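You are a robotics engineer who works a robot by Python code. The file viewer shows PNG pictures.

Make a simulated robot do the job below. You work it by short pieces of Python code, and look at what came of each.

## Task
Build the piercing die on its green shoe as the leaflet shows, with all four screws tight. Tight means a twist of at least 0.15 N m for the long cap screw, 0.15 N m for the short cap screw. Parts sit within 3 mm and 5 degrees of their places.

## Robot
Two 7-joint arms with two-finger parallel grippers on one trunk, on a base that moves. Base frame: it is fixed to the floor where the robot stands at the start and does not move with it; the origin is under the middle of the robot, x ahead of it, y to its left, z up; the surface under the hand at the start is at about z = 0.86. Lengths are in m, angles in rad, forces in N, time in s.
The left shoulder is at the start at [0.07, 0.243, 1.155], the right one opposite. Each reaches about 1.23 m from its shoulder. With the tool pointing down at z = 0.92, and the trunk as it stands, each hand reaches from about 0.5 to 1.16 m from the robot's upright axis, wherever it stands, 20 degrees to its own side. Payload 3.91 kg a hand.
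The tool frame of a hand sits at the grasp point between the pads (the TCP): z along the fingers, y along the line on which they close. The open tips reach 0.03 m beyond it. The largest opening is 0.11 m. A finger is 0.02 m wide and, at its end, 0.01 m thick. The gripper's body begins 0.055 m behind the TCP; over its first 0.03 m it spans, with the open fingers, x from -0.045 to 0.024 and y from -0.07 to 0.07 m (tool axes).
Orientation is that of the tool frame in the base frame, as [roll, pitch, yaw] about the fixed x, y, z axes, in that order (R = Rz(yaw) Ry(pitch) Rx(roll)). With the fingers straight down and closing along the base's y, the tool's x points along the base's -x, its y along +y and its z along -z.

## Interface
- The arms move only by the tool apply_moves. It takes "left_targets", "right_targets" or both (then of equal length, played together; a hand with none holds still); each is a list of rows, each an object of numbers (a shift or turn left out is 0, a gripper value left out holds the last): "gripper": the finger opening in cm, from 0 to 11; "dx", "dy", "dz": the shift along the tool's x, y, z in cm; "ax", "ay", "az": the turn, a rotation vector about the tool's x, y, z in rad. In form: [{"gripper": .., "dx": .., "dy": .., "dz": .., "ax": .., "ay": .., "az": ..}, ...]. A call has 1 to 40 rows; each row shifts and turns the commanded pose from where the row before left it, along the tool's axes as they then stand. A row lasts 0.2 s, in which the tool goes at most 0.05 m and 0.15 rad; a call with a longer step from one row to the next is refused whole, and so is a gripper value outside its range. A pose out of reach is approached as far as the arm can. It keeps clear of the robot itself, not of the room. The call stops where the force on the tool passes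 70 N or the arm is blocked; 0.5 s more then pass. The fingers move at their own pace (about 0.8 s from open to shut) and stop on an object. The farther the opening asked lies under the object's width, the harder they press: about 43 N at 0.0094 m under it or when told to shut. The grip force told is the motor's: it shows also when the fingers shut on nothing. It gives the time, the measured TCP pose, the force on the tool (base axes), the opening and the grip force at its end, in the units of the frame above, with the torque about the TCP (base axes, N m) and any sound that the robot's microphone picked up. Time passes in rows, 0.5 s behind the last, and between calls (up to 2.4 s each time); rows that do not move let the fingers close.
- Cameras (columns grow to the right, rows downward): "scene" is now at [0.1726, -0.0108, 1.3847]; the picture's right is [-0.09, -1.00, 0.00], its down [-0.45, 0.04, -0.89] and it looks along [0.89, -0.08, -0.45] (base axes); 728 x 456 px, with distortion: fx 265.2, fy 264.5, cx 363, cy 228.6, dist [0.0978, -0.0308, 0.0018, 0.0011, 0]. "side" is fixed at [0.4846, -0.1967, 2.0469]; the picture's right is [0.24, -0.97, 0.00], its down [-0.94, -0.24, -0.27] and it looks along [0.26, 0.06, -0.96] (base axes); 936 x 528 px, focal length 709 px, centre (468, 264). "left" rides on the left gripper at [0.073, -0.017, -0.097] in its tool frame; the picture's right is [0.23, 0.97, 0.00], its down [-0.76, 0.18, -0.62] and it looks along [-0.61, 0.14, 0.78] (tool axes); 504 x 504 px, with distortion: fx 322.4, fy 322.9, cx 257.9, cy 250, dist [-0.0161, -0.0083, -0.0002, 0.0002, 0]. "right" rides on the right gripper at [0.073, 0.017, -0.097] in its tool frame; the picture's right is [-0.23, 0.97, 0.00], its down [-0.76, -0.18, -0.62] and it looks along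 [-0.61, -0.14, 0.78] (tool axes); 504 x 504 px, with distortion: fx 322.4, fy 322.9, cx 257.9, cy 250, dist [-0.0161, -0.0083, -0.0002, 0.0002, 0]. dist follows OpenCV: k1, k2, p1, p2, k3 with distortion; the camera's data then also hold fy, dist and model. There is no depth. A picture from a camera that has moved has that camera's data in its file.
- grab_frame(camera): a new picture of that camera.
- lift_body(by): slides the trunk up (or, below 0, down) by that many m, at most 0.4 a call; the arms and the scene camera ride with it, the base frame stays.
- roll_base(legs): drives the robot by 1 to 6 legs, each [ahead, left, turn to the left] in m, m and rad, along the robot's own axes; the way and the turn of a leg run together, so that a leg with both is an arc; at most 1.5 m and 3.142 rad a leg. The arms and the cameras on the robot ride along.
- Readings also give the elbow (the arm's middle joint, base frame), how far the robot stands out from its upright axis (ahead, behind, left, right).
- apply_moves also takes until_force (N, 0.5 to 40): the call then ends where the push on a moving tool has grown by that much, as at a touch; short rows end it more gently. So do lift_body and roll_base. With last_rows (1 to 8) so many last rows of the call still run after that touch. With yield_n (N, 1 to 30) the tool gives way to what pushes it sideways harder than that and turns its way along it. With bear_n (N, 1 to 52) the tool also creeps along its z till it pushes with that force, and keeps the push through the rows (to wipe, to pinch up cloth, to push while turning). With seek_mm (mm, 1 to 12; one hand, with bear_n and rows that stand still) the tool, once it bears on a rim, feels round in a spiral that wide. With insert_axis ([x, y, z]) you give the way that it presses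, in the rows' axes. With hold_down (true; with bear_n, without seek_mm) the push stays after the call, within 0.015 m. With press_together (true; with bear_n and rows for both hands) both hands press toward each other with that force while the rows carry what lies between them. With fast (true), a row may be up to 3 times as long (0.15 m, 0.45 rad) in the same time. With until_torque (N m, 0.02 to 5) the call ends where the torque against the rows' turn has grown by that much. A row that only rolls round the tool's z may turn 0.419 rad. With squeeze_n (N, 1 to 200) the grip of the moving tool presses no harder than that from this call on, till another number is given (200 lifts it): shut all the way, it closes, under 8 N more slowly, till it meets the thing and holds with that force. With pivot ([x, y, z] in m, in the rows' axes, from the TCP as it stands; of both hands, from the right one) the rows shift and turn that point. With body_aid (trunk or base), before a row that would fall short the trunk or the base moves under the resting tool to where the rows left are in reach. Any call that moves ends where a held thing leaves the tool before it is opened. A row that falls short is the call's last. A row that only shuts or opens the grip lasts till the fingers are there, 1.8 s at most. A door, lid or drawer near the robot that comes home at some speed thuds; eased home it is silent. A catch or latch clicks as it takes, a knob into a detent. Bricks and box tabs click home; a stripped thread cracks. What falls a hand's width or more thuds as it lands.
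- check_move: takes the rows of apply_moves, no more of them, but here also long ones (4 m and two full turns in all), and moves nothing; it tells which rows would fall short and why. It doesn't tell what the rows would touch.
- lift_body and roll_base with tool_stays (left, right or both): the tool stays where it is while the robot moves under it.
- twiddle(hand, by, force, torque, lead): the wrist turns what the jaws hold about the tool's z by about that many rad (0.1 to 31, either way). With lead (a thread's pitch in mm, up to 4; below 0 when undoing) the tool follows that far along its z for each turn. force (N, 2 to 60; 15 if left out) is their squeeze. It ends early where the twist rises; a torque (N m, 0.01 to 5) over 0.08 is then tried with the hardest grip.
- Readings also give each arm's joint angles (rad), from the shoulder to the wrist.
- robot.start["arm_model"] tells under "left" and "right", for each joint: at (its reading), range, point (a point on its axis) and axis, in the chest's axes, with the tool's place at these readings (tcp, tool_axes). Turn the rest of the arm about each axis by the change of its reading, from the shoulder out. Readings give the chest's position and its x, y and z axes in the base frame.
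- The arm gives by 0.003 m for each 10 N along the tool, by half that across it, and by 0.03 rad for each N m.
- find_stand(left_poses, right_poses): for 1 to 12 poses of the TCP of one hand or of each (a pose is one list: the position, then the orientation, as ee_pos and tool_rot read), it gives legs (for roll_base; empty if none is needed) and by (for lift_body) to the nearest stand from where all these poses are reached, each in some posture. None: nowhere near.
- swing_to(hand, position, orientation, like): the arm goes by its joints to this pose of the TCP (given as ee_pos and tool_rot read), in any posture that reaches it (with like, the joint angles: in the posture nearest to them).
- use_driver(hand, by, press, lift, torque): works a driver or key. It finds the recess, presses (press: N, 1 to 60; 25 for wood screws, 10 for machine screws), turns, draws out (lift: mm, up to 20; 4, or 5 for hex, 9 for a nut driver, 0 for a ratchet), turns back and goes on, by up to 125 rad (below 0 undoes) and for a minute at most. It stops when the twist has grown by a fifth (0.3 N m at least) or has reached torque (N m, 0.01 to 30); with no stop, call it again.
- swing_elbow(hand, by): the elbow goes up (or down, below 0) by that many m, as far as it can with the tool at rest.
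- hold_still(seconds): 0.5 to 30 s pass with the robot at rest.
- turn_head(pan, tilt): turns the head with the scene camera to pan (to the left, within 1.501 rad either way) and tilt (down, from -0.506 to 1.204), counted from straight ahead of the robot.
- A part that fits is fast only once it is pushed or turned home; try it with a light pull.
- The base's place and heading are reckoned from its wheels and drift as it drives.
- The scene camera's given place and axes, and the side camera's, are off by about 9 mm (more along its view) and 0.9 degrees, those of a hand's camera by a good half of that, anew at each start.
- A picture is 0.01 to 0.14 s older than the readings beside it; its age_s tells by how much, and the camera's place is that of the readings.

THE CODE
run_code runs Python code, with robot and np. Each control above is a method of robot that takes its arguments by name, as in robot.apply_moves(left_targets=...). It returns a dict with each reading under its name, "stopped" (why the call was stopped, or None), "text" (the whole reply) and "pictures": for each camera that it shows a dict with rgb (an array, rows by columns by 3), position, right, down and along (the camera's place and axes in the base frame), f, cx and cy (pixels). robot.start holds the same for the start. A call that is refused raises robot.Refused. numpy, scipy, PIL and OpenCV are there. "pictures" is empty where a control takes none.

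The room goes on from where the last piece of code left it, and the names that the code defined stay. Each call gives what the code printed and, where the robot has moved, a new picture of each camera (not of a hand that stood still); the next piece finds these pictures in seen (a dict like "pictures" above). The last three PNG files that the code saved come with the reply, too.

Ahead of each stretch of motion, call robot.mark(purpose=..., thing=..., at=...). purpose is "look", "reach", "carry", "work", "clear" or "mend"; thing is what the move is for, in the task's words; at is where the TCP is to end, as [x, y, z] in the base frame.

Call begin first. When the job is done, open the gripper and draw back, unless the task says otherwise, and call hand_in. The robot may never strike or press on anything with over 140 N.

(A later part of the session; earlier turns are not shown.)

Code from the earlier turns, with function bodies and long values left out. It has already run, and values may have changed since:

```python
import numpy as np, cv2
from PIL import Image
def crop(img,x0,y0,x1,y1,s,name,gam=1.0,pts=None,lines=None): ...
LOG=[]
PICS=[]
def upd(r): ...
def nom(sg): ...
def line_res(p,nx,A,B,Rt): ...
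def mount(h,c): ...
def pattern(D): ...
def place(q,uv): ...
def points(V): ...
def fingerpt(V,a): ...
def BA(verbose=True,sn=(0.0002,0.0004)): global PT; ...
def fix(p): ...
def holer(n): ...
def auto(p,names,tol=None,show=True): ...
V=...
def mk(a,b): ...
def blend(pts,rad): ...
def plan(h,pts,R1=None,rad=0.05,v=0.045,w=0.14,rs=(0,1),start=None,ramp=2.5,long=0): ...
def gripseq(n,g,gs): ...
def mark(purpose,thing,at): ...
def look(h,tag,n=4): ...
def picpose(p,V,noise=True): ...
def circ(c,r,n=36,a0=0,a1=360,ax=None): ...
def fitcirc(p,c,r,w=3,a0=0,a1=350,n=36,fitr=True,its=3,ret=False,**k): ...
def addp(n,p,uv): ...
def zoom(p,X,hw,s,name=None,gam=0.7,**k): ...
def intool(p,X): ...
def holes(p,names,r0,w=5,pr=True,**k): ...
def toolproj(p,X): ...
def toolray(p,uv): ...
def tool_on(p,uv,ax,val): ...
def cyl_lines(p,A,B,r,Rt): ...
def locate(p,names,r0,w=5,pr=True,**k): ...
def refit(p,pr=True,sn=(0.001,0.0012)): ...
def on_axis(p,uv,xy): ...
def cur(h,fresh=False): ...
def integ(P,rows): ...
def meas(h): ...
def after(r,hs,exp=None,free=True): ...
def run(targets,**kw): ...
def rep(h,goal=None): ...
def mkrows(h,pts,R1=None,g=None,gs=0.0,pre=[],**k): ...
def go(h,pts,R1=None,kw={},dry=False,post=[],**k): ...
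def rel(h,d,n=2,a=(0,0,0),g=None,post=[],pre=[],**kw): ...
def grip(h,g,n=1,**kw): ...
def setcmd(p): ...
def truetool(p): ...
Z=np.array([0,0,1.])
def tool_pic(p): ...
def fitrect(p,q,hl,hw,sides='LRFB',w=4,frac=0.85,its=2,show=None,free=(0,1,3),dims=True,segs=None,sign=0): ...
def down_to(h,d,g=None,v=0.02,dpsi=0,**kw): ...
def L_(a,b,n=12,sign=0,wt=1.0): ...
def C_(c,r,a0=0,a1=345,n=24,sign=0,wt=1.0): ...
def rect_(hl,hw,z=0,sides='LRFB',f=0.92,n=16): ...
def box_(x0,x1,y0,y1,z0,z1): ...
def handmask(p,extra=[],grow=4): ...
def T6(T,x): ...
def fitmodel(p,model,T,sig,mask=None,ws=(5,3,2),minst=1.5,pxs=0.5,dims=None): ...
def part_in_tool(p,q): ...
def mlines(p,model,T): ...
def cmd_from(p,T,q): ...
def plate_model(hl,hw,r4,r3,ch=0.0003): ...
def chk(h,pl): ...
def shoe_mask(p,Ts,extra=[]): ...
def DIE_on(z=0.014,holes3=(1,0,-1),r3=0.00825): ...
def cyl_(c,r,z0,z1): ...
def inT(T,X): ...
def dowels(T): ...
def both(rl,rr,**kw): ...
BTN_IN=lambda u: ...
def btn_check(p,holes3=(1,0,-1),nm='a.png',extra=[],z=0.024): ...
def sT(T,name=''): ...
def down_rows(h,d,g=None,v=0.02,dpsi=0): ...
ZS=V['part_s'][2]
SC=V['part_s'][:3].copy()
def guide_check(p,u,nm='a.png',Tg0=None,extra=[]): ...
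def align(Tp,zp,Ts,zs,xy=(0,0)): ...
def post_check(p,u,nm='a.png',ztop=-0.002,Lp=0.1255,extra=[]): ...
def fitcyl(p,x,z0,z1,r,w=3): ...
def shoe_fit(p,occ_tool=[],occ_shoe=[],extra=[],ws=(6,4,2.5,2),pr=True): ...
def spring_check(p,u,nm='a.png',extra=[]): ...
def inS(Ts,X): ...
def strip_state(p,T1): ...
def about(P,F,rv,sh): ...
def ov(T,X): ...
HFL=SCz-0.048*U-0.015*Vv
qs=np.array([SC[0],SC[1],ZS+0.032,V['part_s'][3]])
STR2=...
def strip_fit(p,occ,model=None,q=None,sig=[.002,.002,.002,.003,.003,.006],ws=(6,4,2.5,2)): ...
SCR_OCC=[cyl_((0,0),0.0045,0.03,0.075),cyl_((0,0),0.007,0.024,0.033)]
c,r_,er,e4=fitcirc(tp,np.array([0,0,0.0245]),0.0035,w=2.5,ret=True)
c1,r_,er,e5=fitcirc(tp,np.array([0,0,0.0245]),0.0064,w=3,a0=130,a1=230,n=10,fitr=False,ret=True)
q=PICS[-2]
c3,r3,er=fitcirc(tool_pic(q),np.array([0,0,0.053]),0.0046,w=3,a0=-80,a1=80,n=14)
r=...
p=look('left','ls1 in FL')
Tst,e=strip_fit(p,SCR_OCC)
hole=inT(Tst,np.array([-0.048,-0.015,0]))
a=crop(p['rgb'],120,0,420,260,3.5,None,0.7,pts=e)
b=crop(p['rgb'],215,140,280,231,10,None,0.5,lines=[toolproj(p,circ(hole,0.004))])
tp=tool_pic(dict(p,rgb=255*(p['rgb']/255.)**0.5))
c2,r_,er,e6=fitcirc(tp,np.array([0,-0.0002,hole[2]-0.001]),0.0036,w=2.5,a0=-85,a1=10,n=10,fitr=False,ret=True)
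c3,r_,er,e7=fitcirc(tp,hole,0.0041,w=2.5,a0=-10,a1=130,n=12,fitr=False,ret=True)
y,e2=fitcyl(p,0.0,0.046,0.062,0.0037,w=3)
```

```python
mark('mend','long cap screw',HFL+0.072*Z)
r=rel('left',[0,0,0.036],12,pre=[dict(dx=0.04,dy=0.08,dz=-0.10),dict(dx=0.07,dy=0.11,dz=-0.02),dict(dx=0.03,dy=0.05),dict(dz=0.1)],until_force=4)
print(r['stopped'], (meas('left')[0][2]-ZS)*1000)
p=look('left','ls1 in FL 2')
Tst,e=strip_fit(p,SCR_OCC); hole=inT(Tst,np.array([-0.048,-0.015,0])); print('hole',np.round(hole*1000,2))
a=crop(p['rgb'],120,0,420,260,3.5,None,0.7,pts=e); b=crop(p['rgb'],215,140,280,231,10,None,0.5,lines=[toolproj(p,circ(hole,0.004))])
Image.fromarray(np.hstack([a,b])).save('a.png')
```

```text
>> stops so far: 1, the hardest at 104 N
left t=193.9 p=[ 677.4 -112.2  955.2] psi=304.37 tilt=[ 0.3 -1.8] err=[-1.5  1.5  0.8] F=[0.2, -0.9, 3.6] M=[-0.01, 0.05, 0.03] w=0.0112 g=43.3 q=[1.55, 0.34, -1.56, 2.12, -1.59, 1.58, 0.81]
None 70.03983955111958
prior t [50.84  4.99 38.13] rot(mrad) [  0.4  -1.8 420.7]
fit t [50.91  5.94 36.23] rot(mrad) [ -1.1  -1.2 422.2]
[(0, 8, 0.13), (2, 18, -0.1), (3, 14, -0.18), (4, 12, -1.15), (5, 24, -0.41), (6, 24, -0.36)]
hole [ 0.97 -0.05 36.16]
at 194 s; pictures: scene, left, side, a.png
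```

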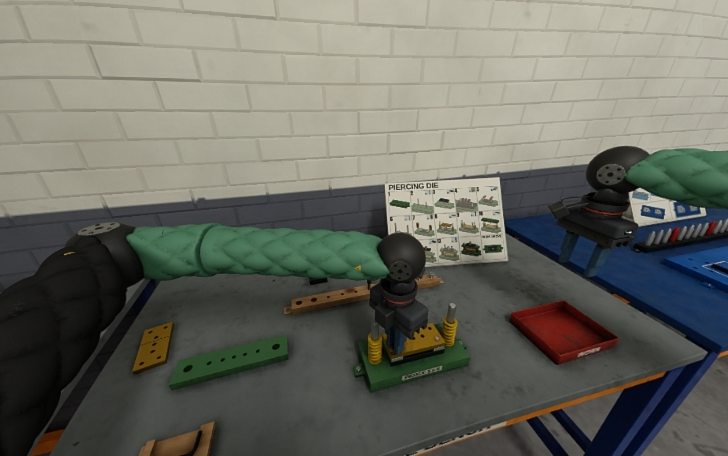

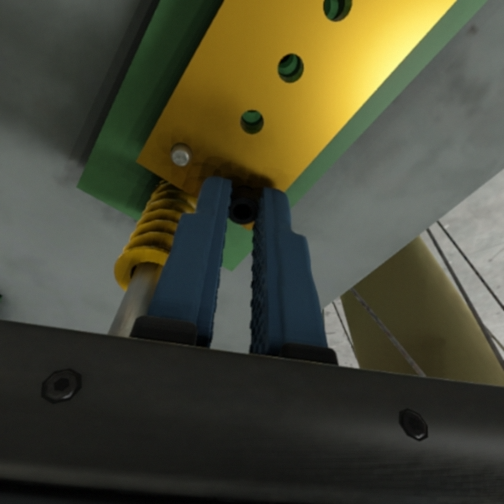

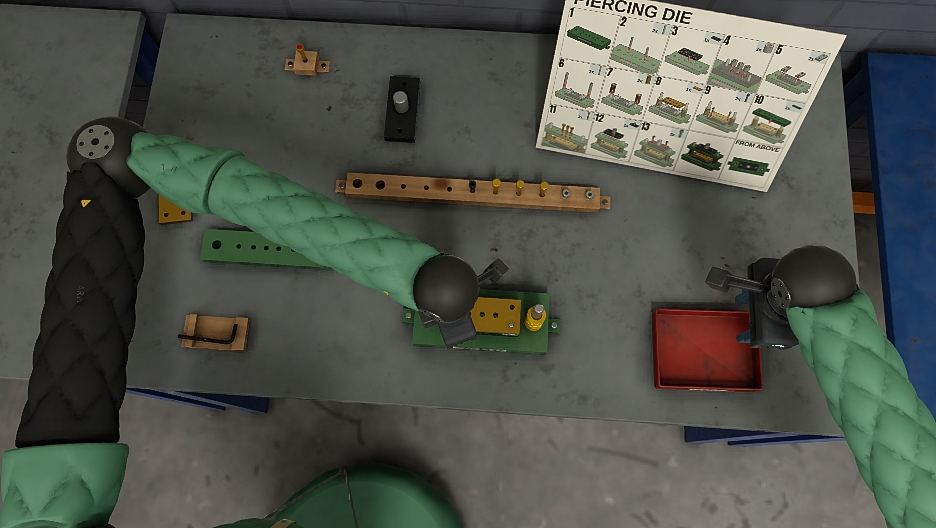

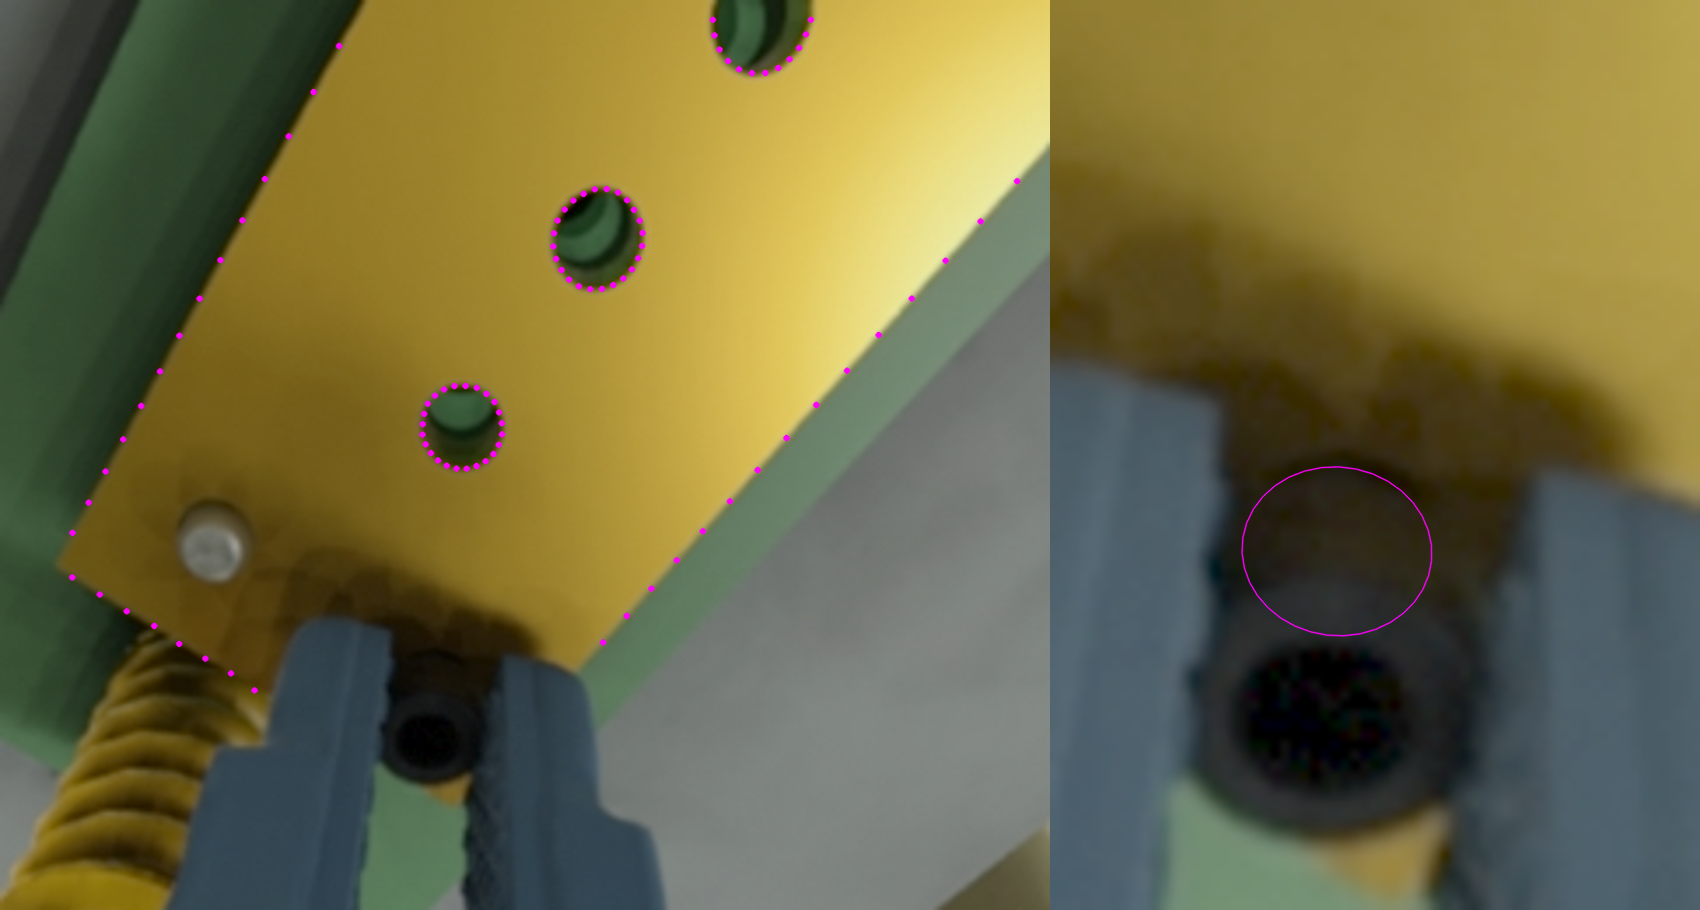

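```python
crop(p['rgb'],120,165,350,375,6,'a.png',0.5,lines=[toolproj(p,np.array([[0.01,s*(0.0061+a),z] for a,z in((0,.03),(.010,.03),(.0105,.007),(.0165,.007),(.025,-.045),(0,-.045))])) for s in(1,-1)])
for uv in[(204,180),(196,213),(181,214),(173,245),(160,280),(148,314),(133,320),(131,336),(290,205),(292,234),(305,236),(312,275),(327,345),(336,352)]:
    print(uv,np.round(tool_on(p,uv,0,0.010)*1000,1))
```

```text
(204, 180) [ 10.  -16.2  24.7]
(196, 213) [ 10.  -15.8   2. ]
(181, 214) [ 10.  -20.1  -0.1]
(173, 245) [ 10.  -19.4 -15.6]
(160, 280) [ 10.  -19.7 -29.3]
(148, 314) [ 10.  -19.8 -39.7]
(133, 320) [ 10.  -22.3 -41.7]
(131, 336) [ 10.  -21.5 -45.6]
(290, 205) [10.  16.4 19.1]
(292, 234) [10.  15.5  0.4]
(305, 236) [10.  20.   0.7]
(312, 275) [ 10.   19.8 -18. ]
(327, 345) [ 10.   20.2 -41.1]
(336, 352) [ 10.   22.  -42.6]
at 194 s; pictures: a.png
```

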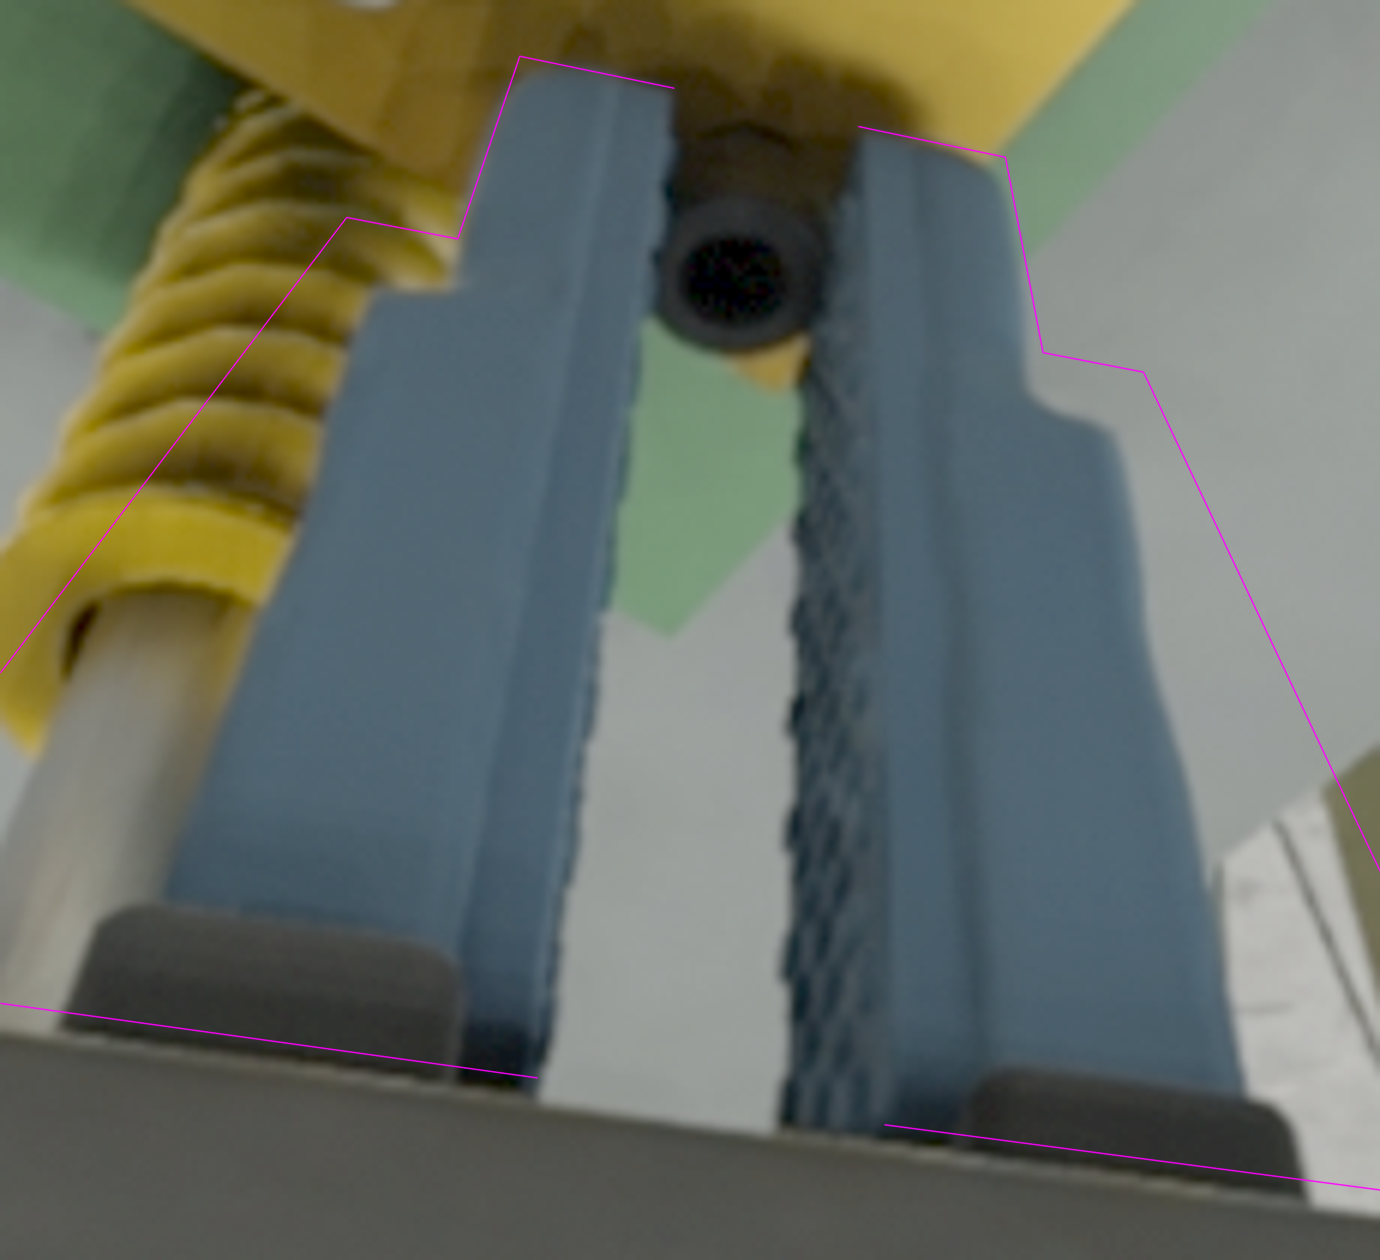

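```python
mark('work','long cap screw',HFL+0.0655*Z)
def twid(h,by,force=15,torque=0.25,lead=1.25):
    r=upd(robot.twiddle(hand=h,by=by,force=force,torque=torque,lead=lead)); after(r,[h]); rep(h); return r
r=twid('left',31)
p=look('left','ls1 twiddled')
print((meas('left')[0][2]-ZS)*1000)
```

```text
>> left_mean force: [-0.16, -0.35, -0.31] | right_mean force: [-0.07, -0.06, -0.16] | stops so far: 1, the hardest at 104 N | fingers rolled: 22.166 | strokes: 8
left t=259.8 p=[ 679.2 -114.1  951. ] psi=112.87 tilt=[-0.6 -4.3] F=[0.1, 0.7, -0.3] M=[-0.01, 0.0, 0.0] w=0.0201 g=0.0 q=[1.47, 0.34, -1.49, 2.12, -1.64, 1.65, -2.54]
65.8885341842943
at 260 s; pictures: scene, left, side
```

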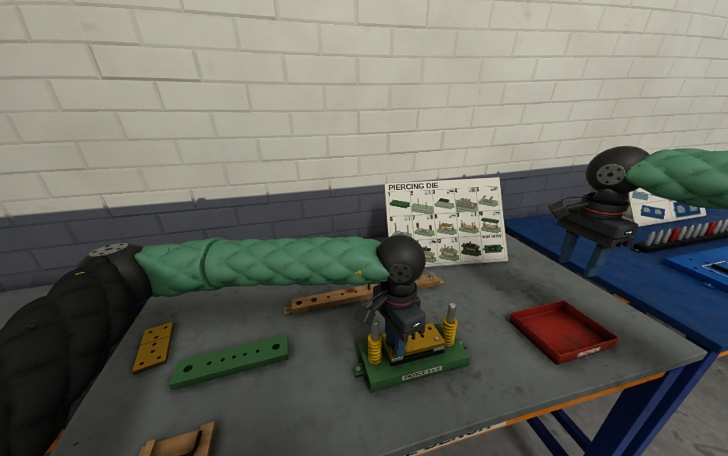

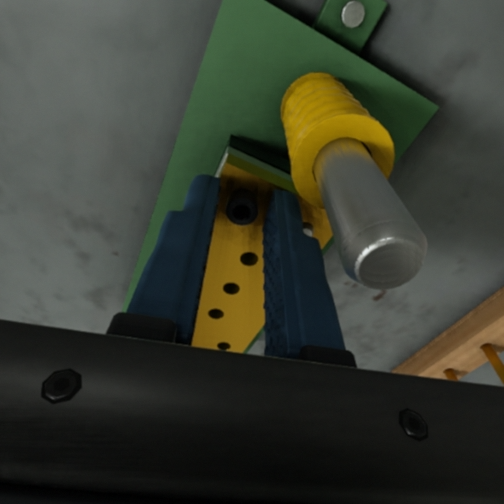

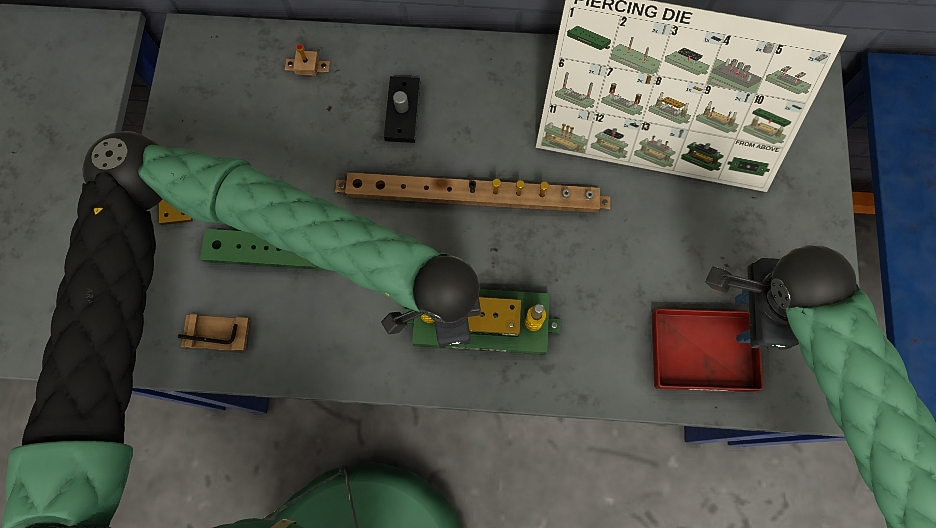

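```python
print(r['text']); print(r['stopped']); print([k for k in r if k not in LOG[-2]])
crop(p['rgb'],195,120,325,270,7,'a.png',0.5);
```

```text
t: 259.8
left_ee_pos: [0.6782, -0.1125, 0.9516]
left_tool_rot: [-3.14, 0.002, 1.97]
left_contact_force: [0.1, 0.7, -0.3]
left_mean force: [-0.16, -0.35, -0.31]
left_moment: [-0.01, 0.0, 0.0]
left_gripper_width: 0.0201
left_grip_force: 0.0
left_joint angles: [1.471, 0.337, -1.494, 2.121, -1.637, 1.653, -2.538]
left_elbow: [0.737, 0.3862, 1.105]
right_ee_pos: [0.7615, -0.5307, 1.0714]
right_tool_rot: [3.14, -0.001, 1.757]
right_contact_force: [0.1, 0.7, 0.3]
right_mean force: [-0.07, -0.06, -0.16]
right_moment: [-0.01, -0.04, -0.04]
right_gripper_width: 0.0453
right_grip_force: 0.0
right_joint angles: [-0.389, 1.845, 0.452, 2.021, 1.812, -1.496, 1.943]
right_elbow: [0.3077, -0.7586, 1.2907]
trunk travel left (down, up): [-0.6, 0.34]
robot x, y, heading: [0.1442, -0.0037, 0.001]
stands out: [0.675, 0.27, 0.456, 0.857]
chest position: [0.1535, -0.0058, 1.153]
chest axes: [[1.0, 0.0019, -0.008], [-0.0019, 1.0, 0.004], [0.008, -0.004, 1.0]]
head pan, tilt: [-0.091, 0.457]
stops so far: 1, the hardest at 104 N
fingers rolled: 22.166
strokes: 8
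None
['left_mean force', 'right_mean force', 'fingers rolled', 'strokes', 'pictures']
at 260 s; pictures: a.png
```

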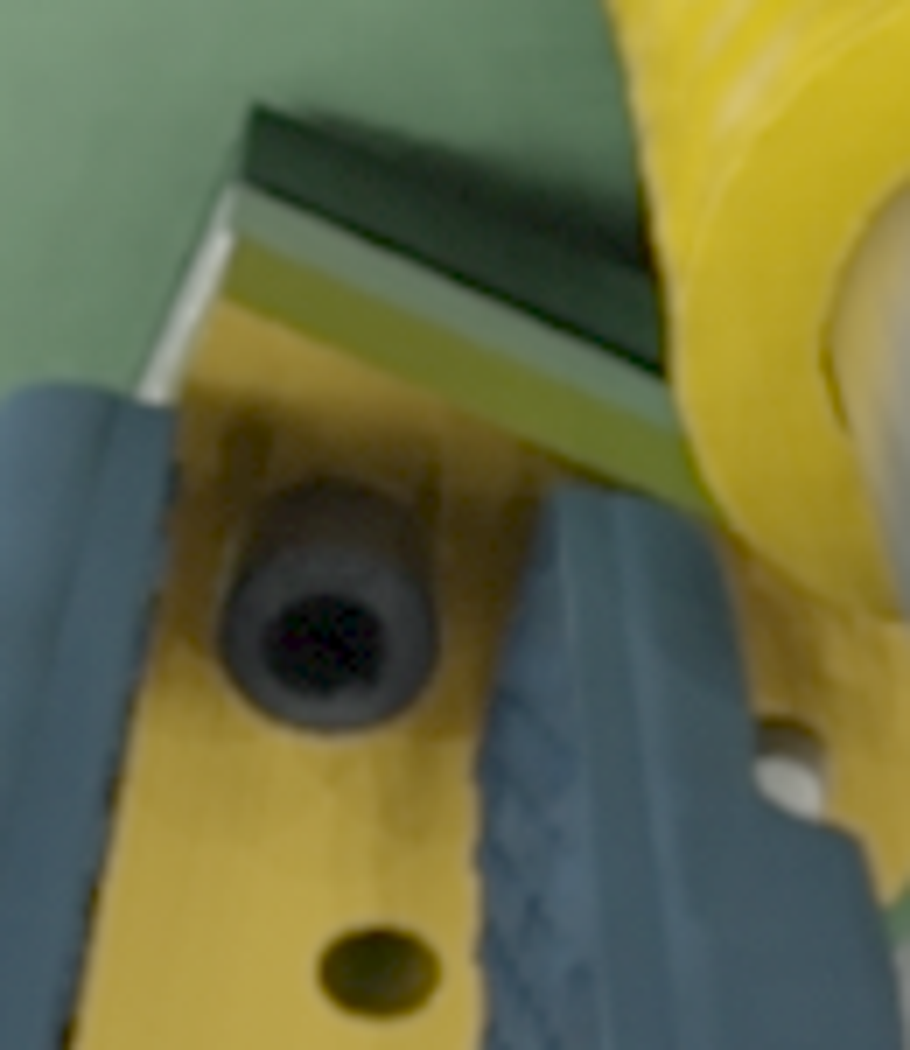

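```python
r=twid('left',9)
print(r['stopped'],(meas('left')[0][2]-ZS)*1000)
p=look('left','ls1 twiddled 2')
crop(p['rgb'],175,120,325,270,6,'a.png',0.5);
```

```text
>> left_mean force: [-0.16, -0.28, 0.44] | right_mean force: [-0.08, -0.1, -0.2] | stops so far: 1, the hardest at 104 N | fingers rolled: 9.006 | strokes: 6
left t=303.8 p=[ 679.3 -113.2  948.8] psi=137.20 tilt=[-5.  -4.8] F=[-0.4, 0.0, 0.8] M=[0.01, -0.03, 0.0] w=0.0203 g=0.1 q=[1.45, 0.34, -1.48, 2.12, -1.64, 1.66, -2.12]
None 63.605455316347644
at 304 s; pictures: scene, left, side, a.png
```

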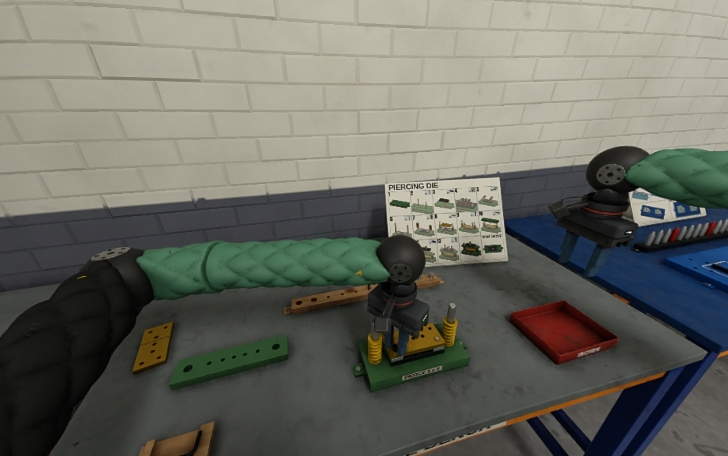

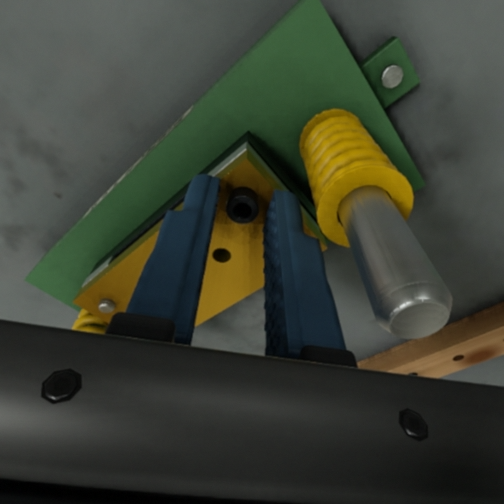

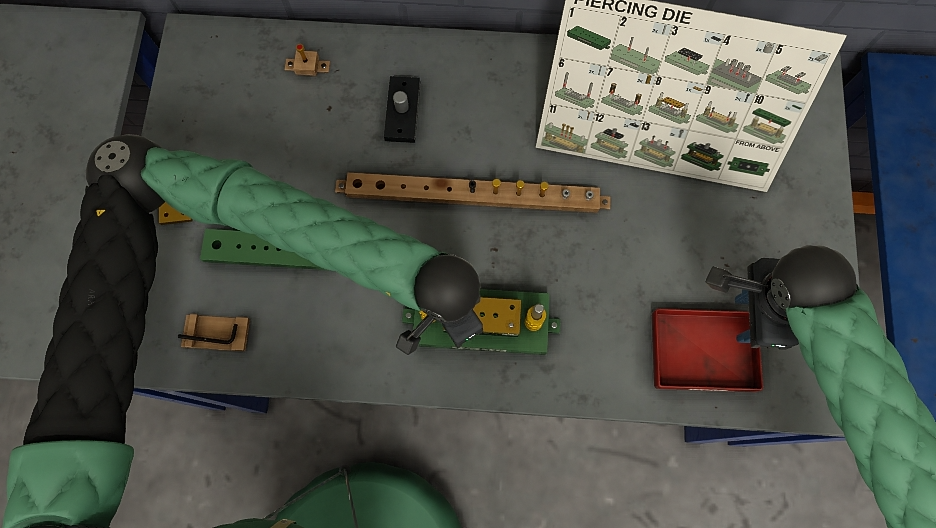

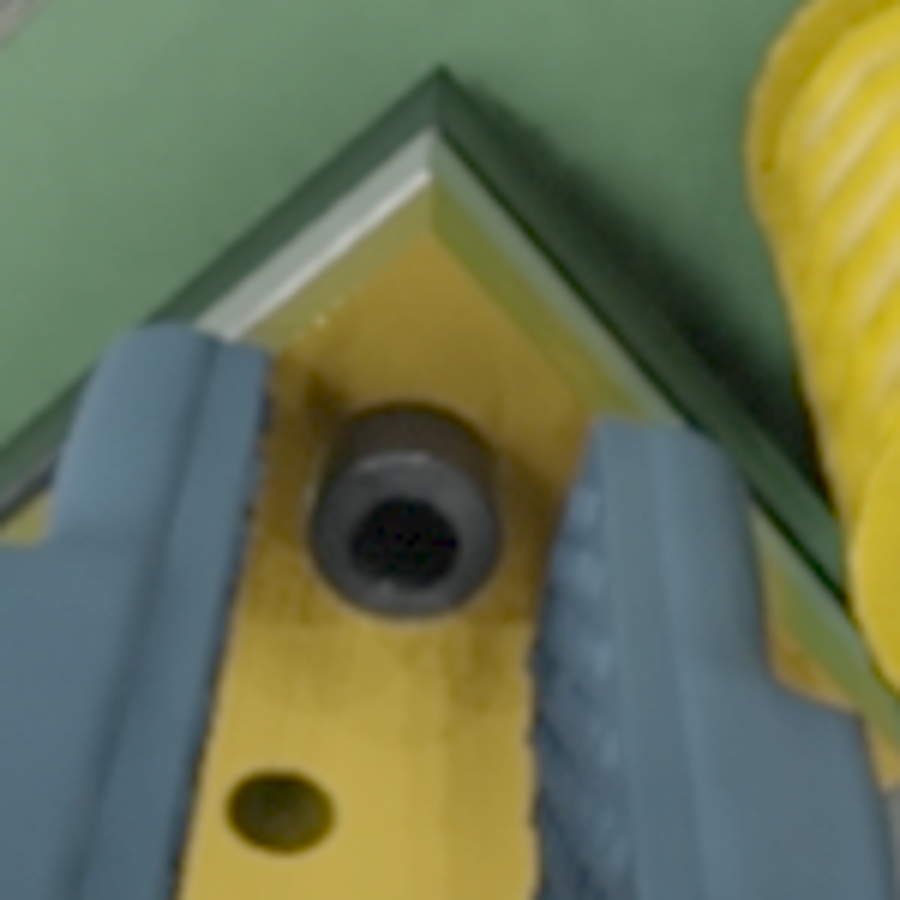

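```python
def head_state(p,xy=(-0.048,-0.015),nm=None,q=None,model=None,posts=True):
    T0=part_in_tool(p,qs if q is None else q)
    occ=[cyl_((0,0),0.0075,0.023,0.034)]+[inT(T0,cyl_((s*0.087,0),0.017,-0.03,0.029)) for s in(1,-1)]+[inT(T0,cyl_((s*0.087,0),0.009,0,0.073)) for s in(1,-1)]
    T,e=strip_fit(p,occ,model=model,q=q,ws=(4,3,2,1.6)); hole=inT(T,np.array([*xy,0])); print('hole',np.round(hole*1000,2))
    tp=tool_pic(dict(p,rgb=255*(p['rgb']/255.)**0.5)); out=[]
    c1,r_,er,e5=fitcirc(tp,np.array([0,0,0.0245]),0.0063,w=3,a0=100,a1=260,n=16,ret=True); print('head top @24.5',np.round(c1*1000,2),round(r_*2000,2),round(er,2))
    c2,r_,er,e6=fitcirc(tp,np.array([0,0,hole[2]]),0.0065,w=2.5,a0=-60,a1=60,n=12,fitr=False,ret=True); print('head foot @plate',np.round(c2*1000,2),round(er,2))
    o,v=toolray(p,toolproj(p,c1)[0]); v=v[0]
    for nm_,x in(('hole',hole[0]),('foot',c2[0])): print('  top over plate if axis at',nm_,round((hole[2]-(o+v*(x-o[0])/v[0])[2])*1000,2))
    return crop(p['rgb'],170,120,330,300,5,nm,0.5,pts=np.vstack([e,e5,e6]))
Image.fromarray(np.hstack([head_state(q) for q in PICS[-2:]])).save('a.png')
```

```text
prior t [-48.35   4.37  34.06] rot(mrad) [ -1.8   4.  219.9]
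fit t [-48.16   3.87  29.94] rot(mrad) [ -1.6   4.6 223.7]
[(0, 7, -4.97), (2, 1, -0.71), (3, 3, 0.05), (4, 24, 0.13), (5, 24, 0.24), (6, 20, -0.0)]
hole [ 1.97 -0.11 29.73]
head top @24.5 [-0.03 -0.15 24.5 ] 12.57 0.03
head foot @plate [ 0.99 -0.36 29.73] 0.12
  top over plate if axis at hole 8.49
  top over plate if axis at foot 6.88
prior t [-46.44 -16.57  31.7 ] rot(mrad) [ -6.8   1.8 644.4]
fit t [-46.65 -17.4   30.79] rot(mrad) [ -7.1   1.5 645. ]
[(0, 4, -0.05), (2, 2, 0.5), (3, 11, -0.05), (6, 24, -0.01)]
hole [ 0.72 -0.53 30.71]
head top @24.5 [ 0.81 -0.11 24.5 ] 12.62 0.04
head foot @plate [ 1.19 -0.17 30.71] 0.02
  top over plate if axis at hole 6.08
  top over plate if axis at foot 6.85
at 304 s; pictures: a.png
```

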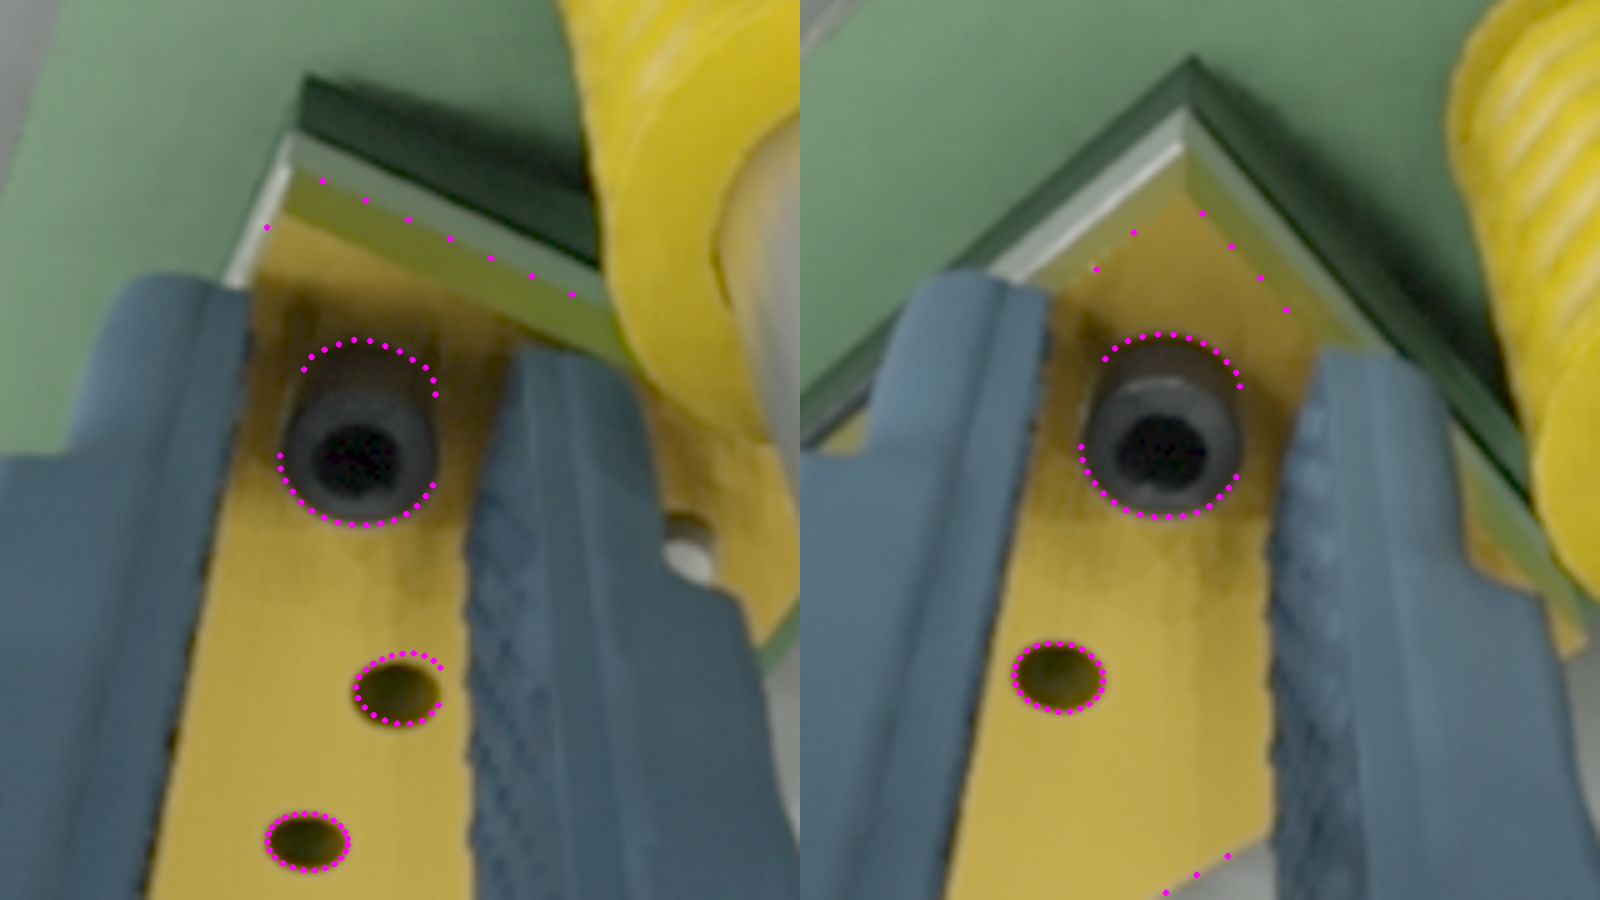

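```python
r=run({'left':[dict(dz=-0.09,dx=0.05,az=-0.1)]+[dict(az=-0.4)]*3+[dict(az=-0.1),{'gripper':0}]},squeeze_n=200)
p=look('left','ls1 regrip')
r=run({'left':[dict(az=0.1)]*18},until_torque=0.25)
print(r['stopped'])
p=look('left','ls1 torque')
Image.fromarray(np.hstack([crop(q['rgb'],195,160,295,250,8,None,0.4) for q in PICS[-2:]])).save('a.png')
```

```text
>> stops so far: 1, the hardest at 104 N
left t=305.7 p=[ 678.7 -112.7  950.6] psi=217.79 tilt=[ -5.2 -10.5] err=[-0.3  0.2  1. ] F=[0.1, -0.3, 0.6] M=[0.03, 0.02, 0.05] w=0.012 g=43.3 q=[1.42, 0.34, -1.44, 2.12, -1.66, 1.7, -0.71]
  >> stops so far: 1, the hardest at 104 N
left t=312.1 p=[ 678.2 -112.7  949.7] psi=114.57 tilt=[ -5.1 -10.4] err=[-0.7  0.1 -0.1] F=[-1.7, 0.5, -0.1] M=[0.0, 0.06, 0.13] w=0.0115 g=43.2 q=[1.46, 0.34, -1.48, 2.12, -1.64, 1.66, -2.51]
None
at 312 s; pictures: scene, left, side, a.png
```

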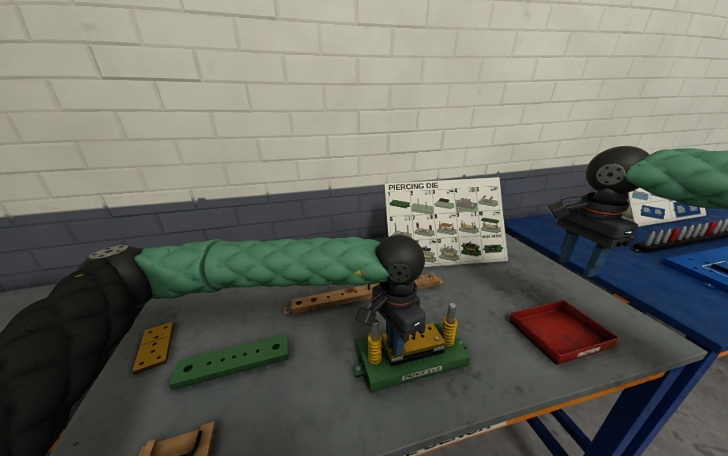

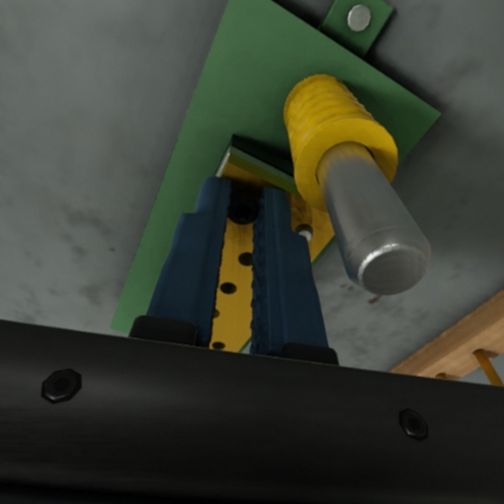

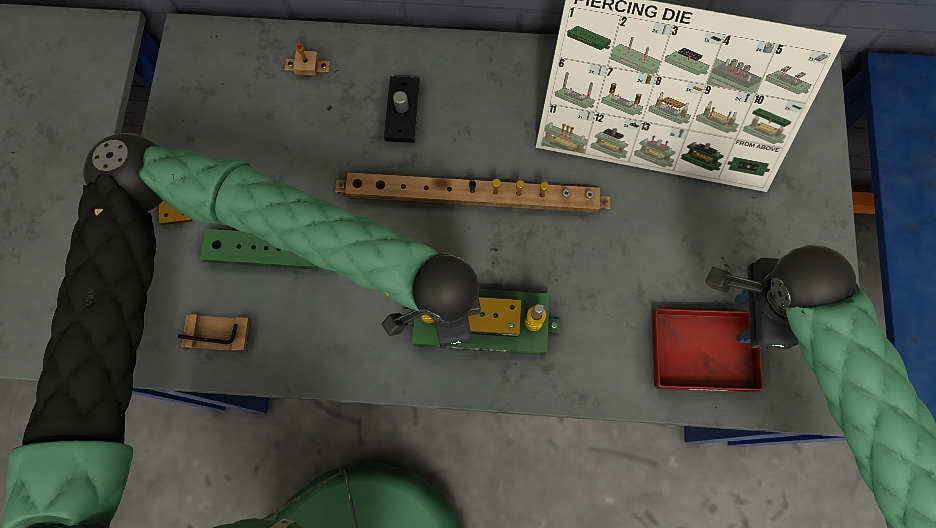

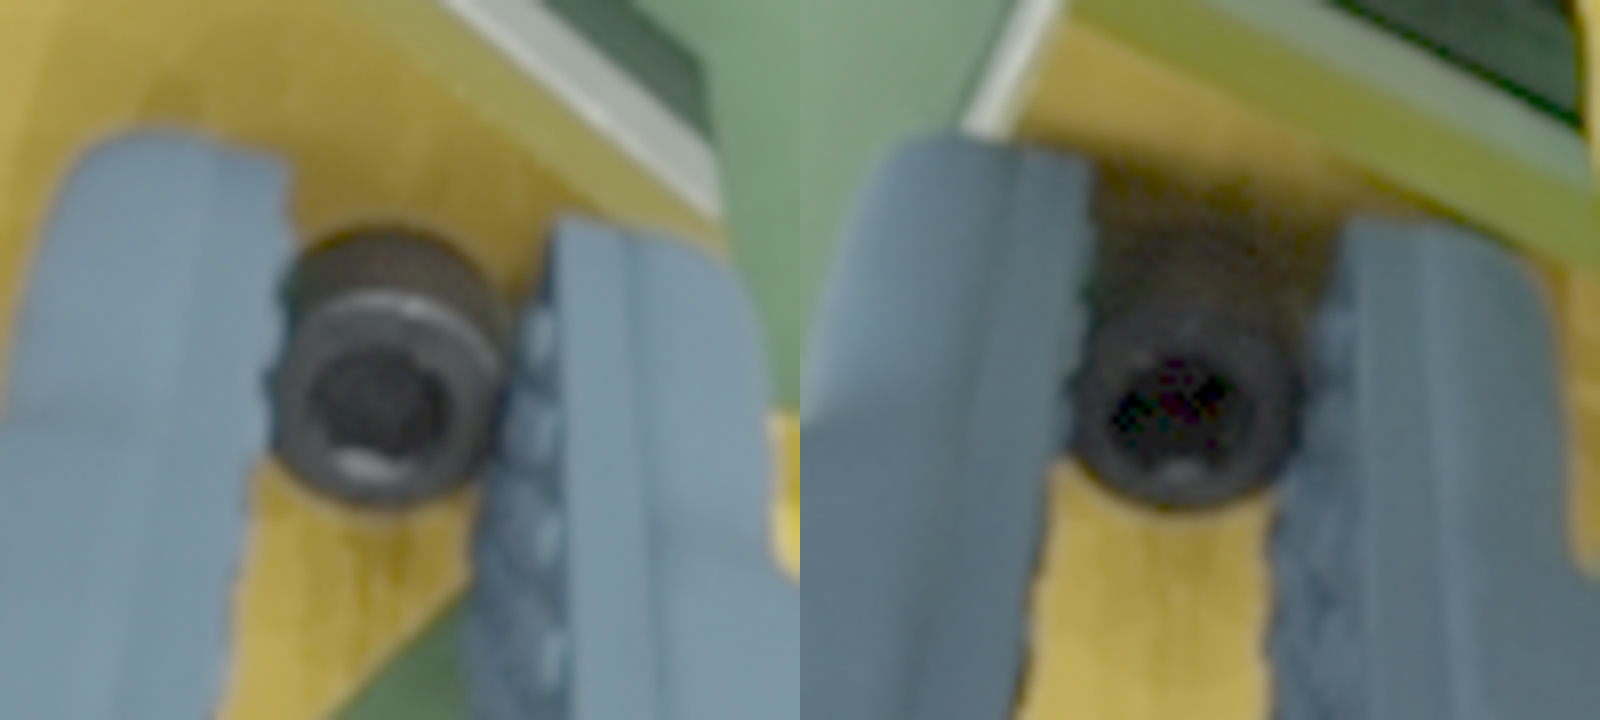

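```python
Ms=[]
for i in range(6):
    r=upd(robot.hold_still(seconds=0.5)); Ms.append(r['left_moment']+r['left_contact_force'])
print(np.array(Ms),np.mean(Ms,0))
p=look('left','ls1 torque b',24)
def rectify(p,z,c=(0,0),hw=0.008,n=320,gam=0.5):
    g=np.linspace(-hw,hw,n); yy,xx=np.meshgrid(g,-g); X=np.c_[xx.ravel()+c[0],yy.ravel()+c[1],np.full(n*n,z)]
    q=toolproj(p,X).reshape(n,n,2).astype(np.float32); im=cv2.remap(p['rgb'].astype(np.float32),q[...,0],q[...,1],cv2.INTER_CUBIC).mean(2)
    c_=im[n//4:3*n//4,n//4:3*n//4]; lo,hi=np.percentile(c_,[1,99.5]); return (255*np.clip((im-lo)/(hi-lo),0,1)**gam).astype(np.uint8)
print([(q['id'],q['tag']) for q in PICS[-10:]], p['rgb'].dtype)
ims=[rectify(q,0.0245,gam=0.8) for q in PICS[-9:]]+[np.zeros((320,320),np.uint8)]
Image.fromarray(np.vstack([np.hstack(ims[:5]),np.hstack(ims[5:])])).save('a.png')
```

```text
[[-0.05  0.07  0.01 -0.6  -0.1  -0.4 ]
 [ 0.    0.03 -0.01 -1.5  -0.6  -0.2 ]
 [ 0.    0.03  0.01  0.   -0.3   1.  ]
 [ 0.01  0.06 -0.03 -0.3   0.1   0.1 ]
 [-0.04  0.04  0.01 -0.7  -0.3   0.  ]
 [-0.03  0.03  0.   -1.1  -0.2  -0.3 ]] [-0.0183  0.0433 -0.0017 -0.7    -0.2333  0.0333]
[(83, 'over ls1'), (84, 'ls1 gripped'), (85, 'ls1 over FL'), (86, 'ls1 in FL'), (87, 'ls1 in FL 2'), (88, 'ls1 twiddled'), (89, 'ls1 twiddled 2'), (90, 'ls1 regrip'), (91, 'ls1 torque'), (92, 'ls1 torque b')] uint8
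at 315 s; pictures: scene, side, a.png
```

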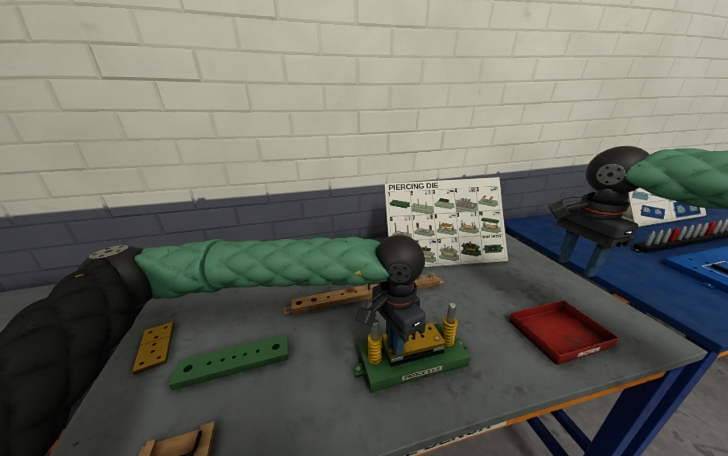

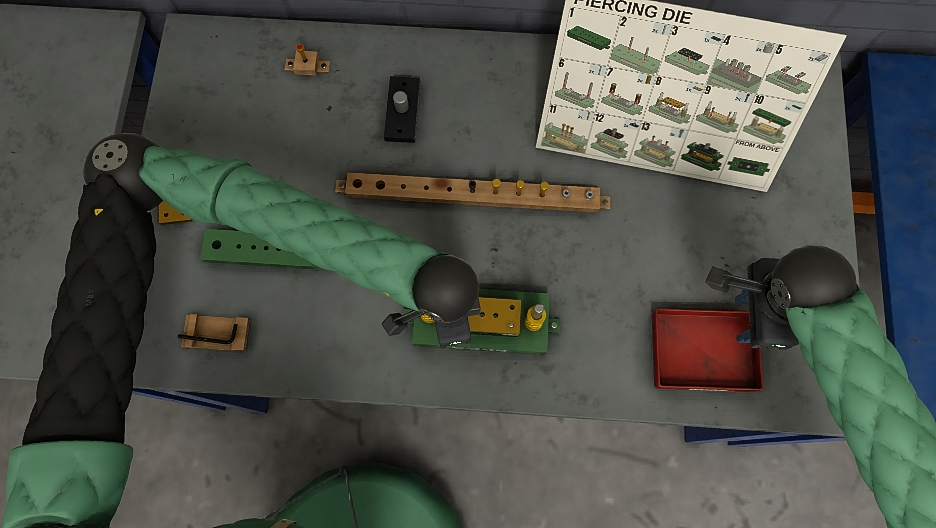

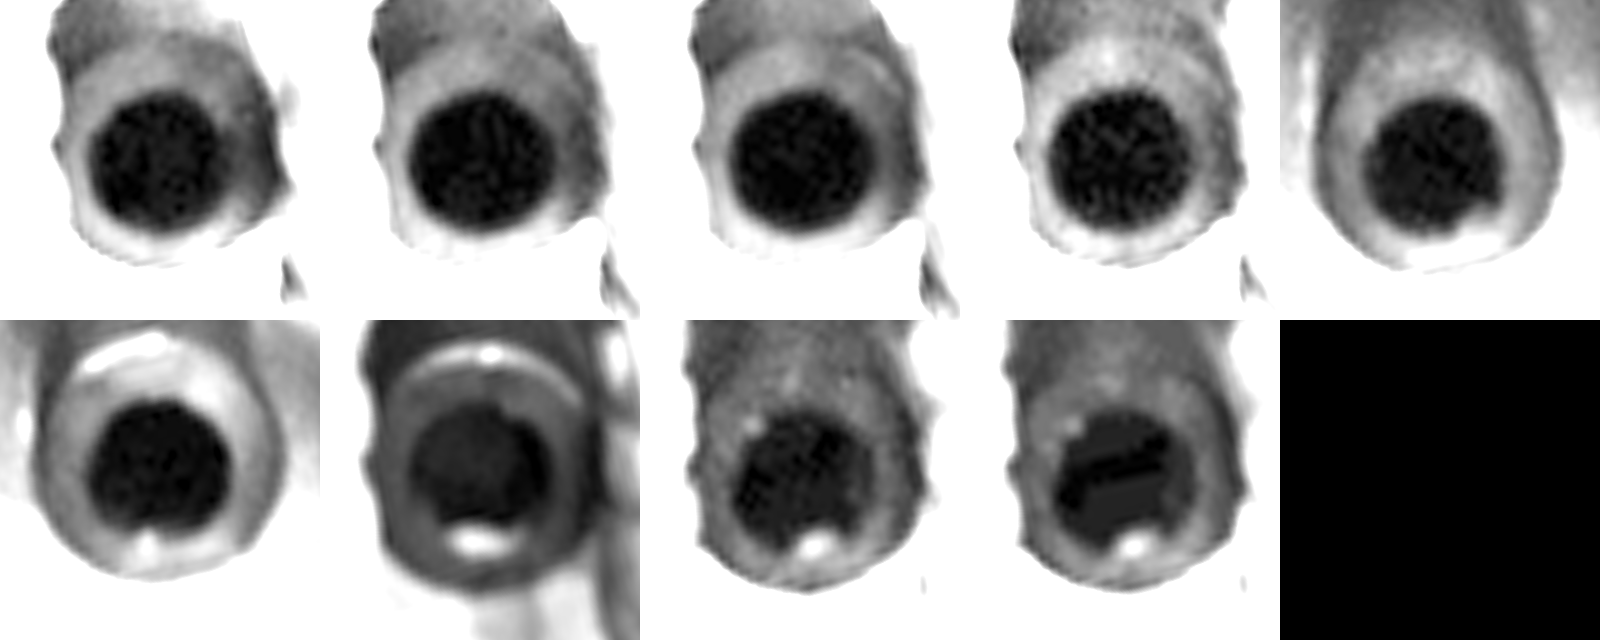

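```python
r=run({'left':[dict(az=0.05)]*5},until_torque=0.18)
print(r['stopped']); print(r['text'])
```

```text
>> stops so far: 1, the hardest at 104 N
left t=317.2 p=[ 678.9 -114.3  950.2] psi=100.45 tilt=[-4.6 -5.1] err=[ 0.1 -1.5  0.5] F=[-4.6, 0.1, -0.1] M=[-0.01, 0.07, 0.08] w=0.0113 g=42.7 q=[1.47, 0.34, -1.49, 2.12, -1.64, 1.65, -2.76]
None
t: 317.2
left_ee_pos: [0.6784, -0.1133, 0.9516]
left_tool_rot: [-3.137, 0.004, 1.756]
left_contact_force: [-4.6, 0.1, -0.1]
left_moment: [-0.01, 0.07, 0.08]
left_gripper_width: 0.0113
left_grip_force: 42.7
left_joint angles: [1.468, 0.335, -1.492, 2.117, -1.635, 1.651, -2.756]
left_elbow: [0.7343, 0.3863, 1.1058]
right_ee_pos: [0.7615, -0.5308, 1.0714]
right_tool_rot: [3.14, -0.001, 1.757]
right_contact_force: [-0.1, 0.1, -0.6]
right_moment: [0.0, -0.03, 0.02]
right_gripper_width: 0.0453
right_grip_force: 0.1
right_joint angles: [-0.391, 1.847, 0.452, 2.021, 1.813, -1.494, 1.943]
right_elbow: [0.3095, -0.7598, 1.292]
left joints allow a turn about the tool's z of: [0.175, -5.76]
trunk travel left (down, up): [-0.6, 0.34]
robot x, y, heading: [0.1442, -0.0037, 0.001]
stands out: [0.675, 0.27, 0.455, 0.857]
chest position: [0.153, -0.006, 1.153]
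chest axes: [[1.0, 0.0019, -0.0077], [-0.0019, 1.0, 0.0041], [0.0077, -0.0041, 1.0]]
head pan, tilt: [-0.091, 0.457]
stops so far: 1, the hardest at 104 N
at 317 s; pictures: scene, left, side
```

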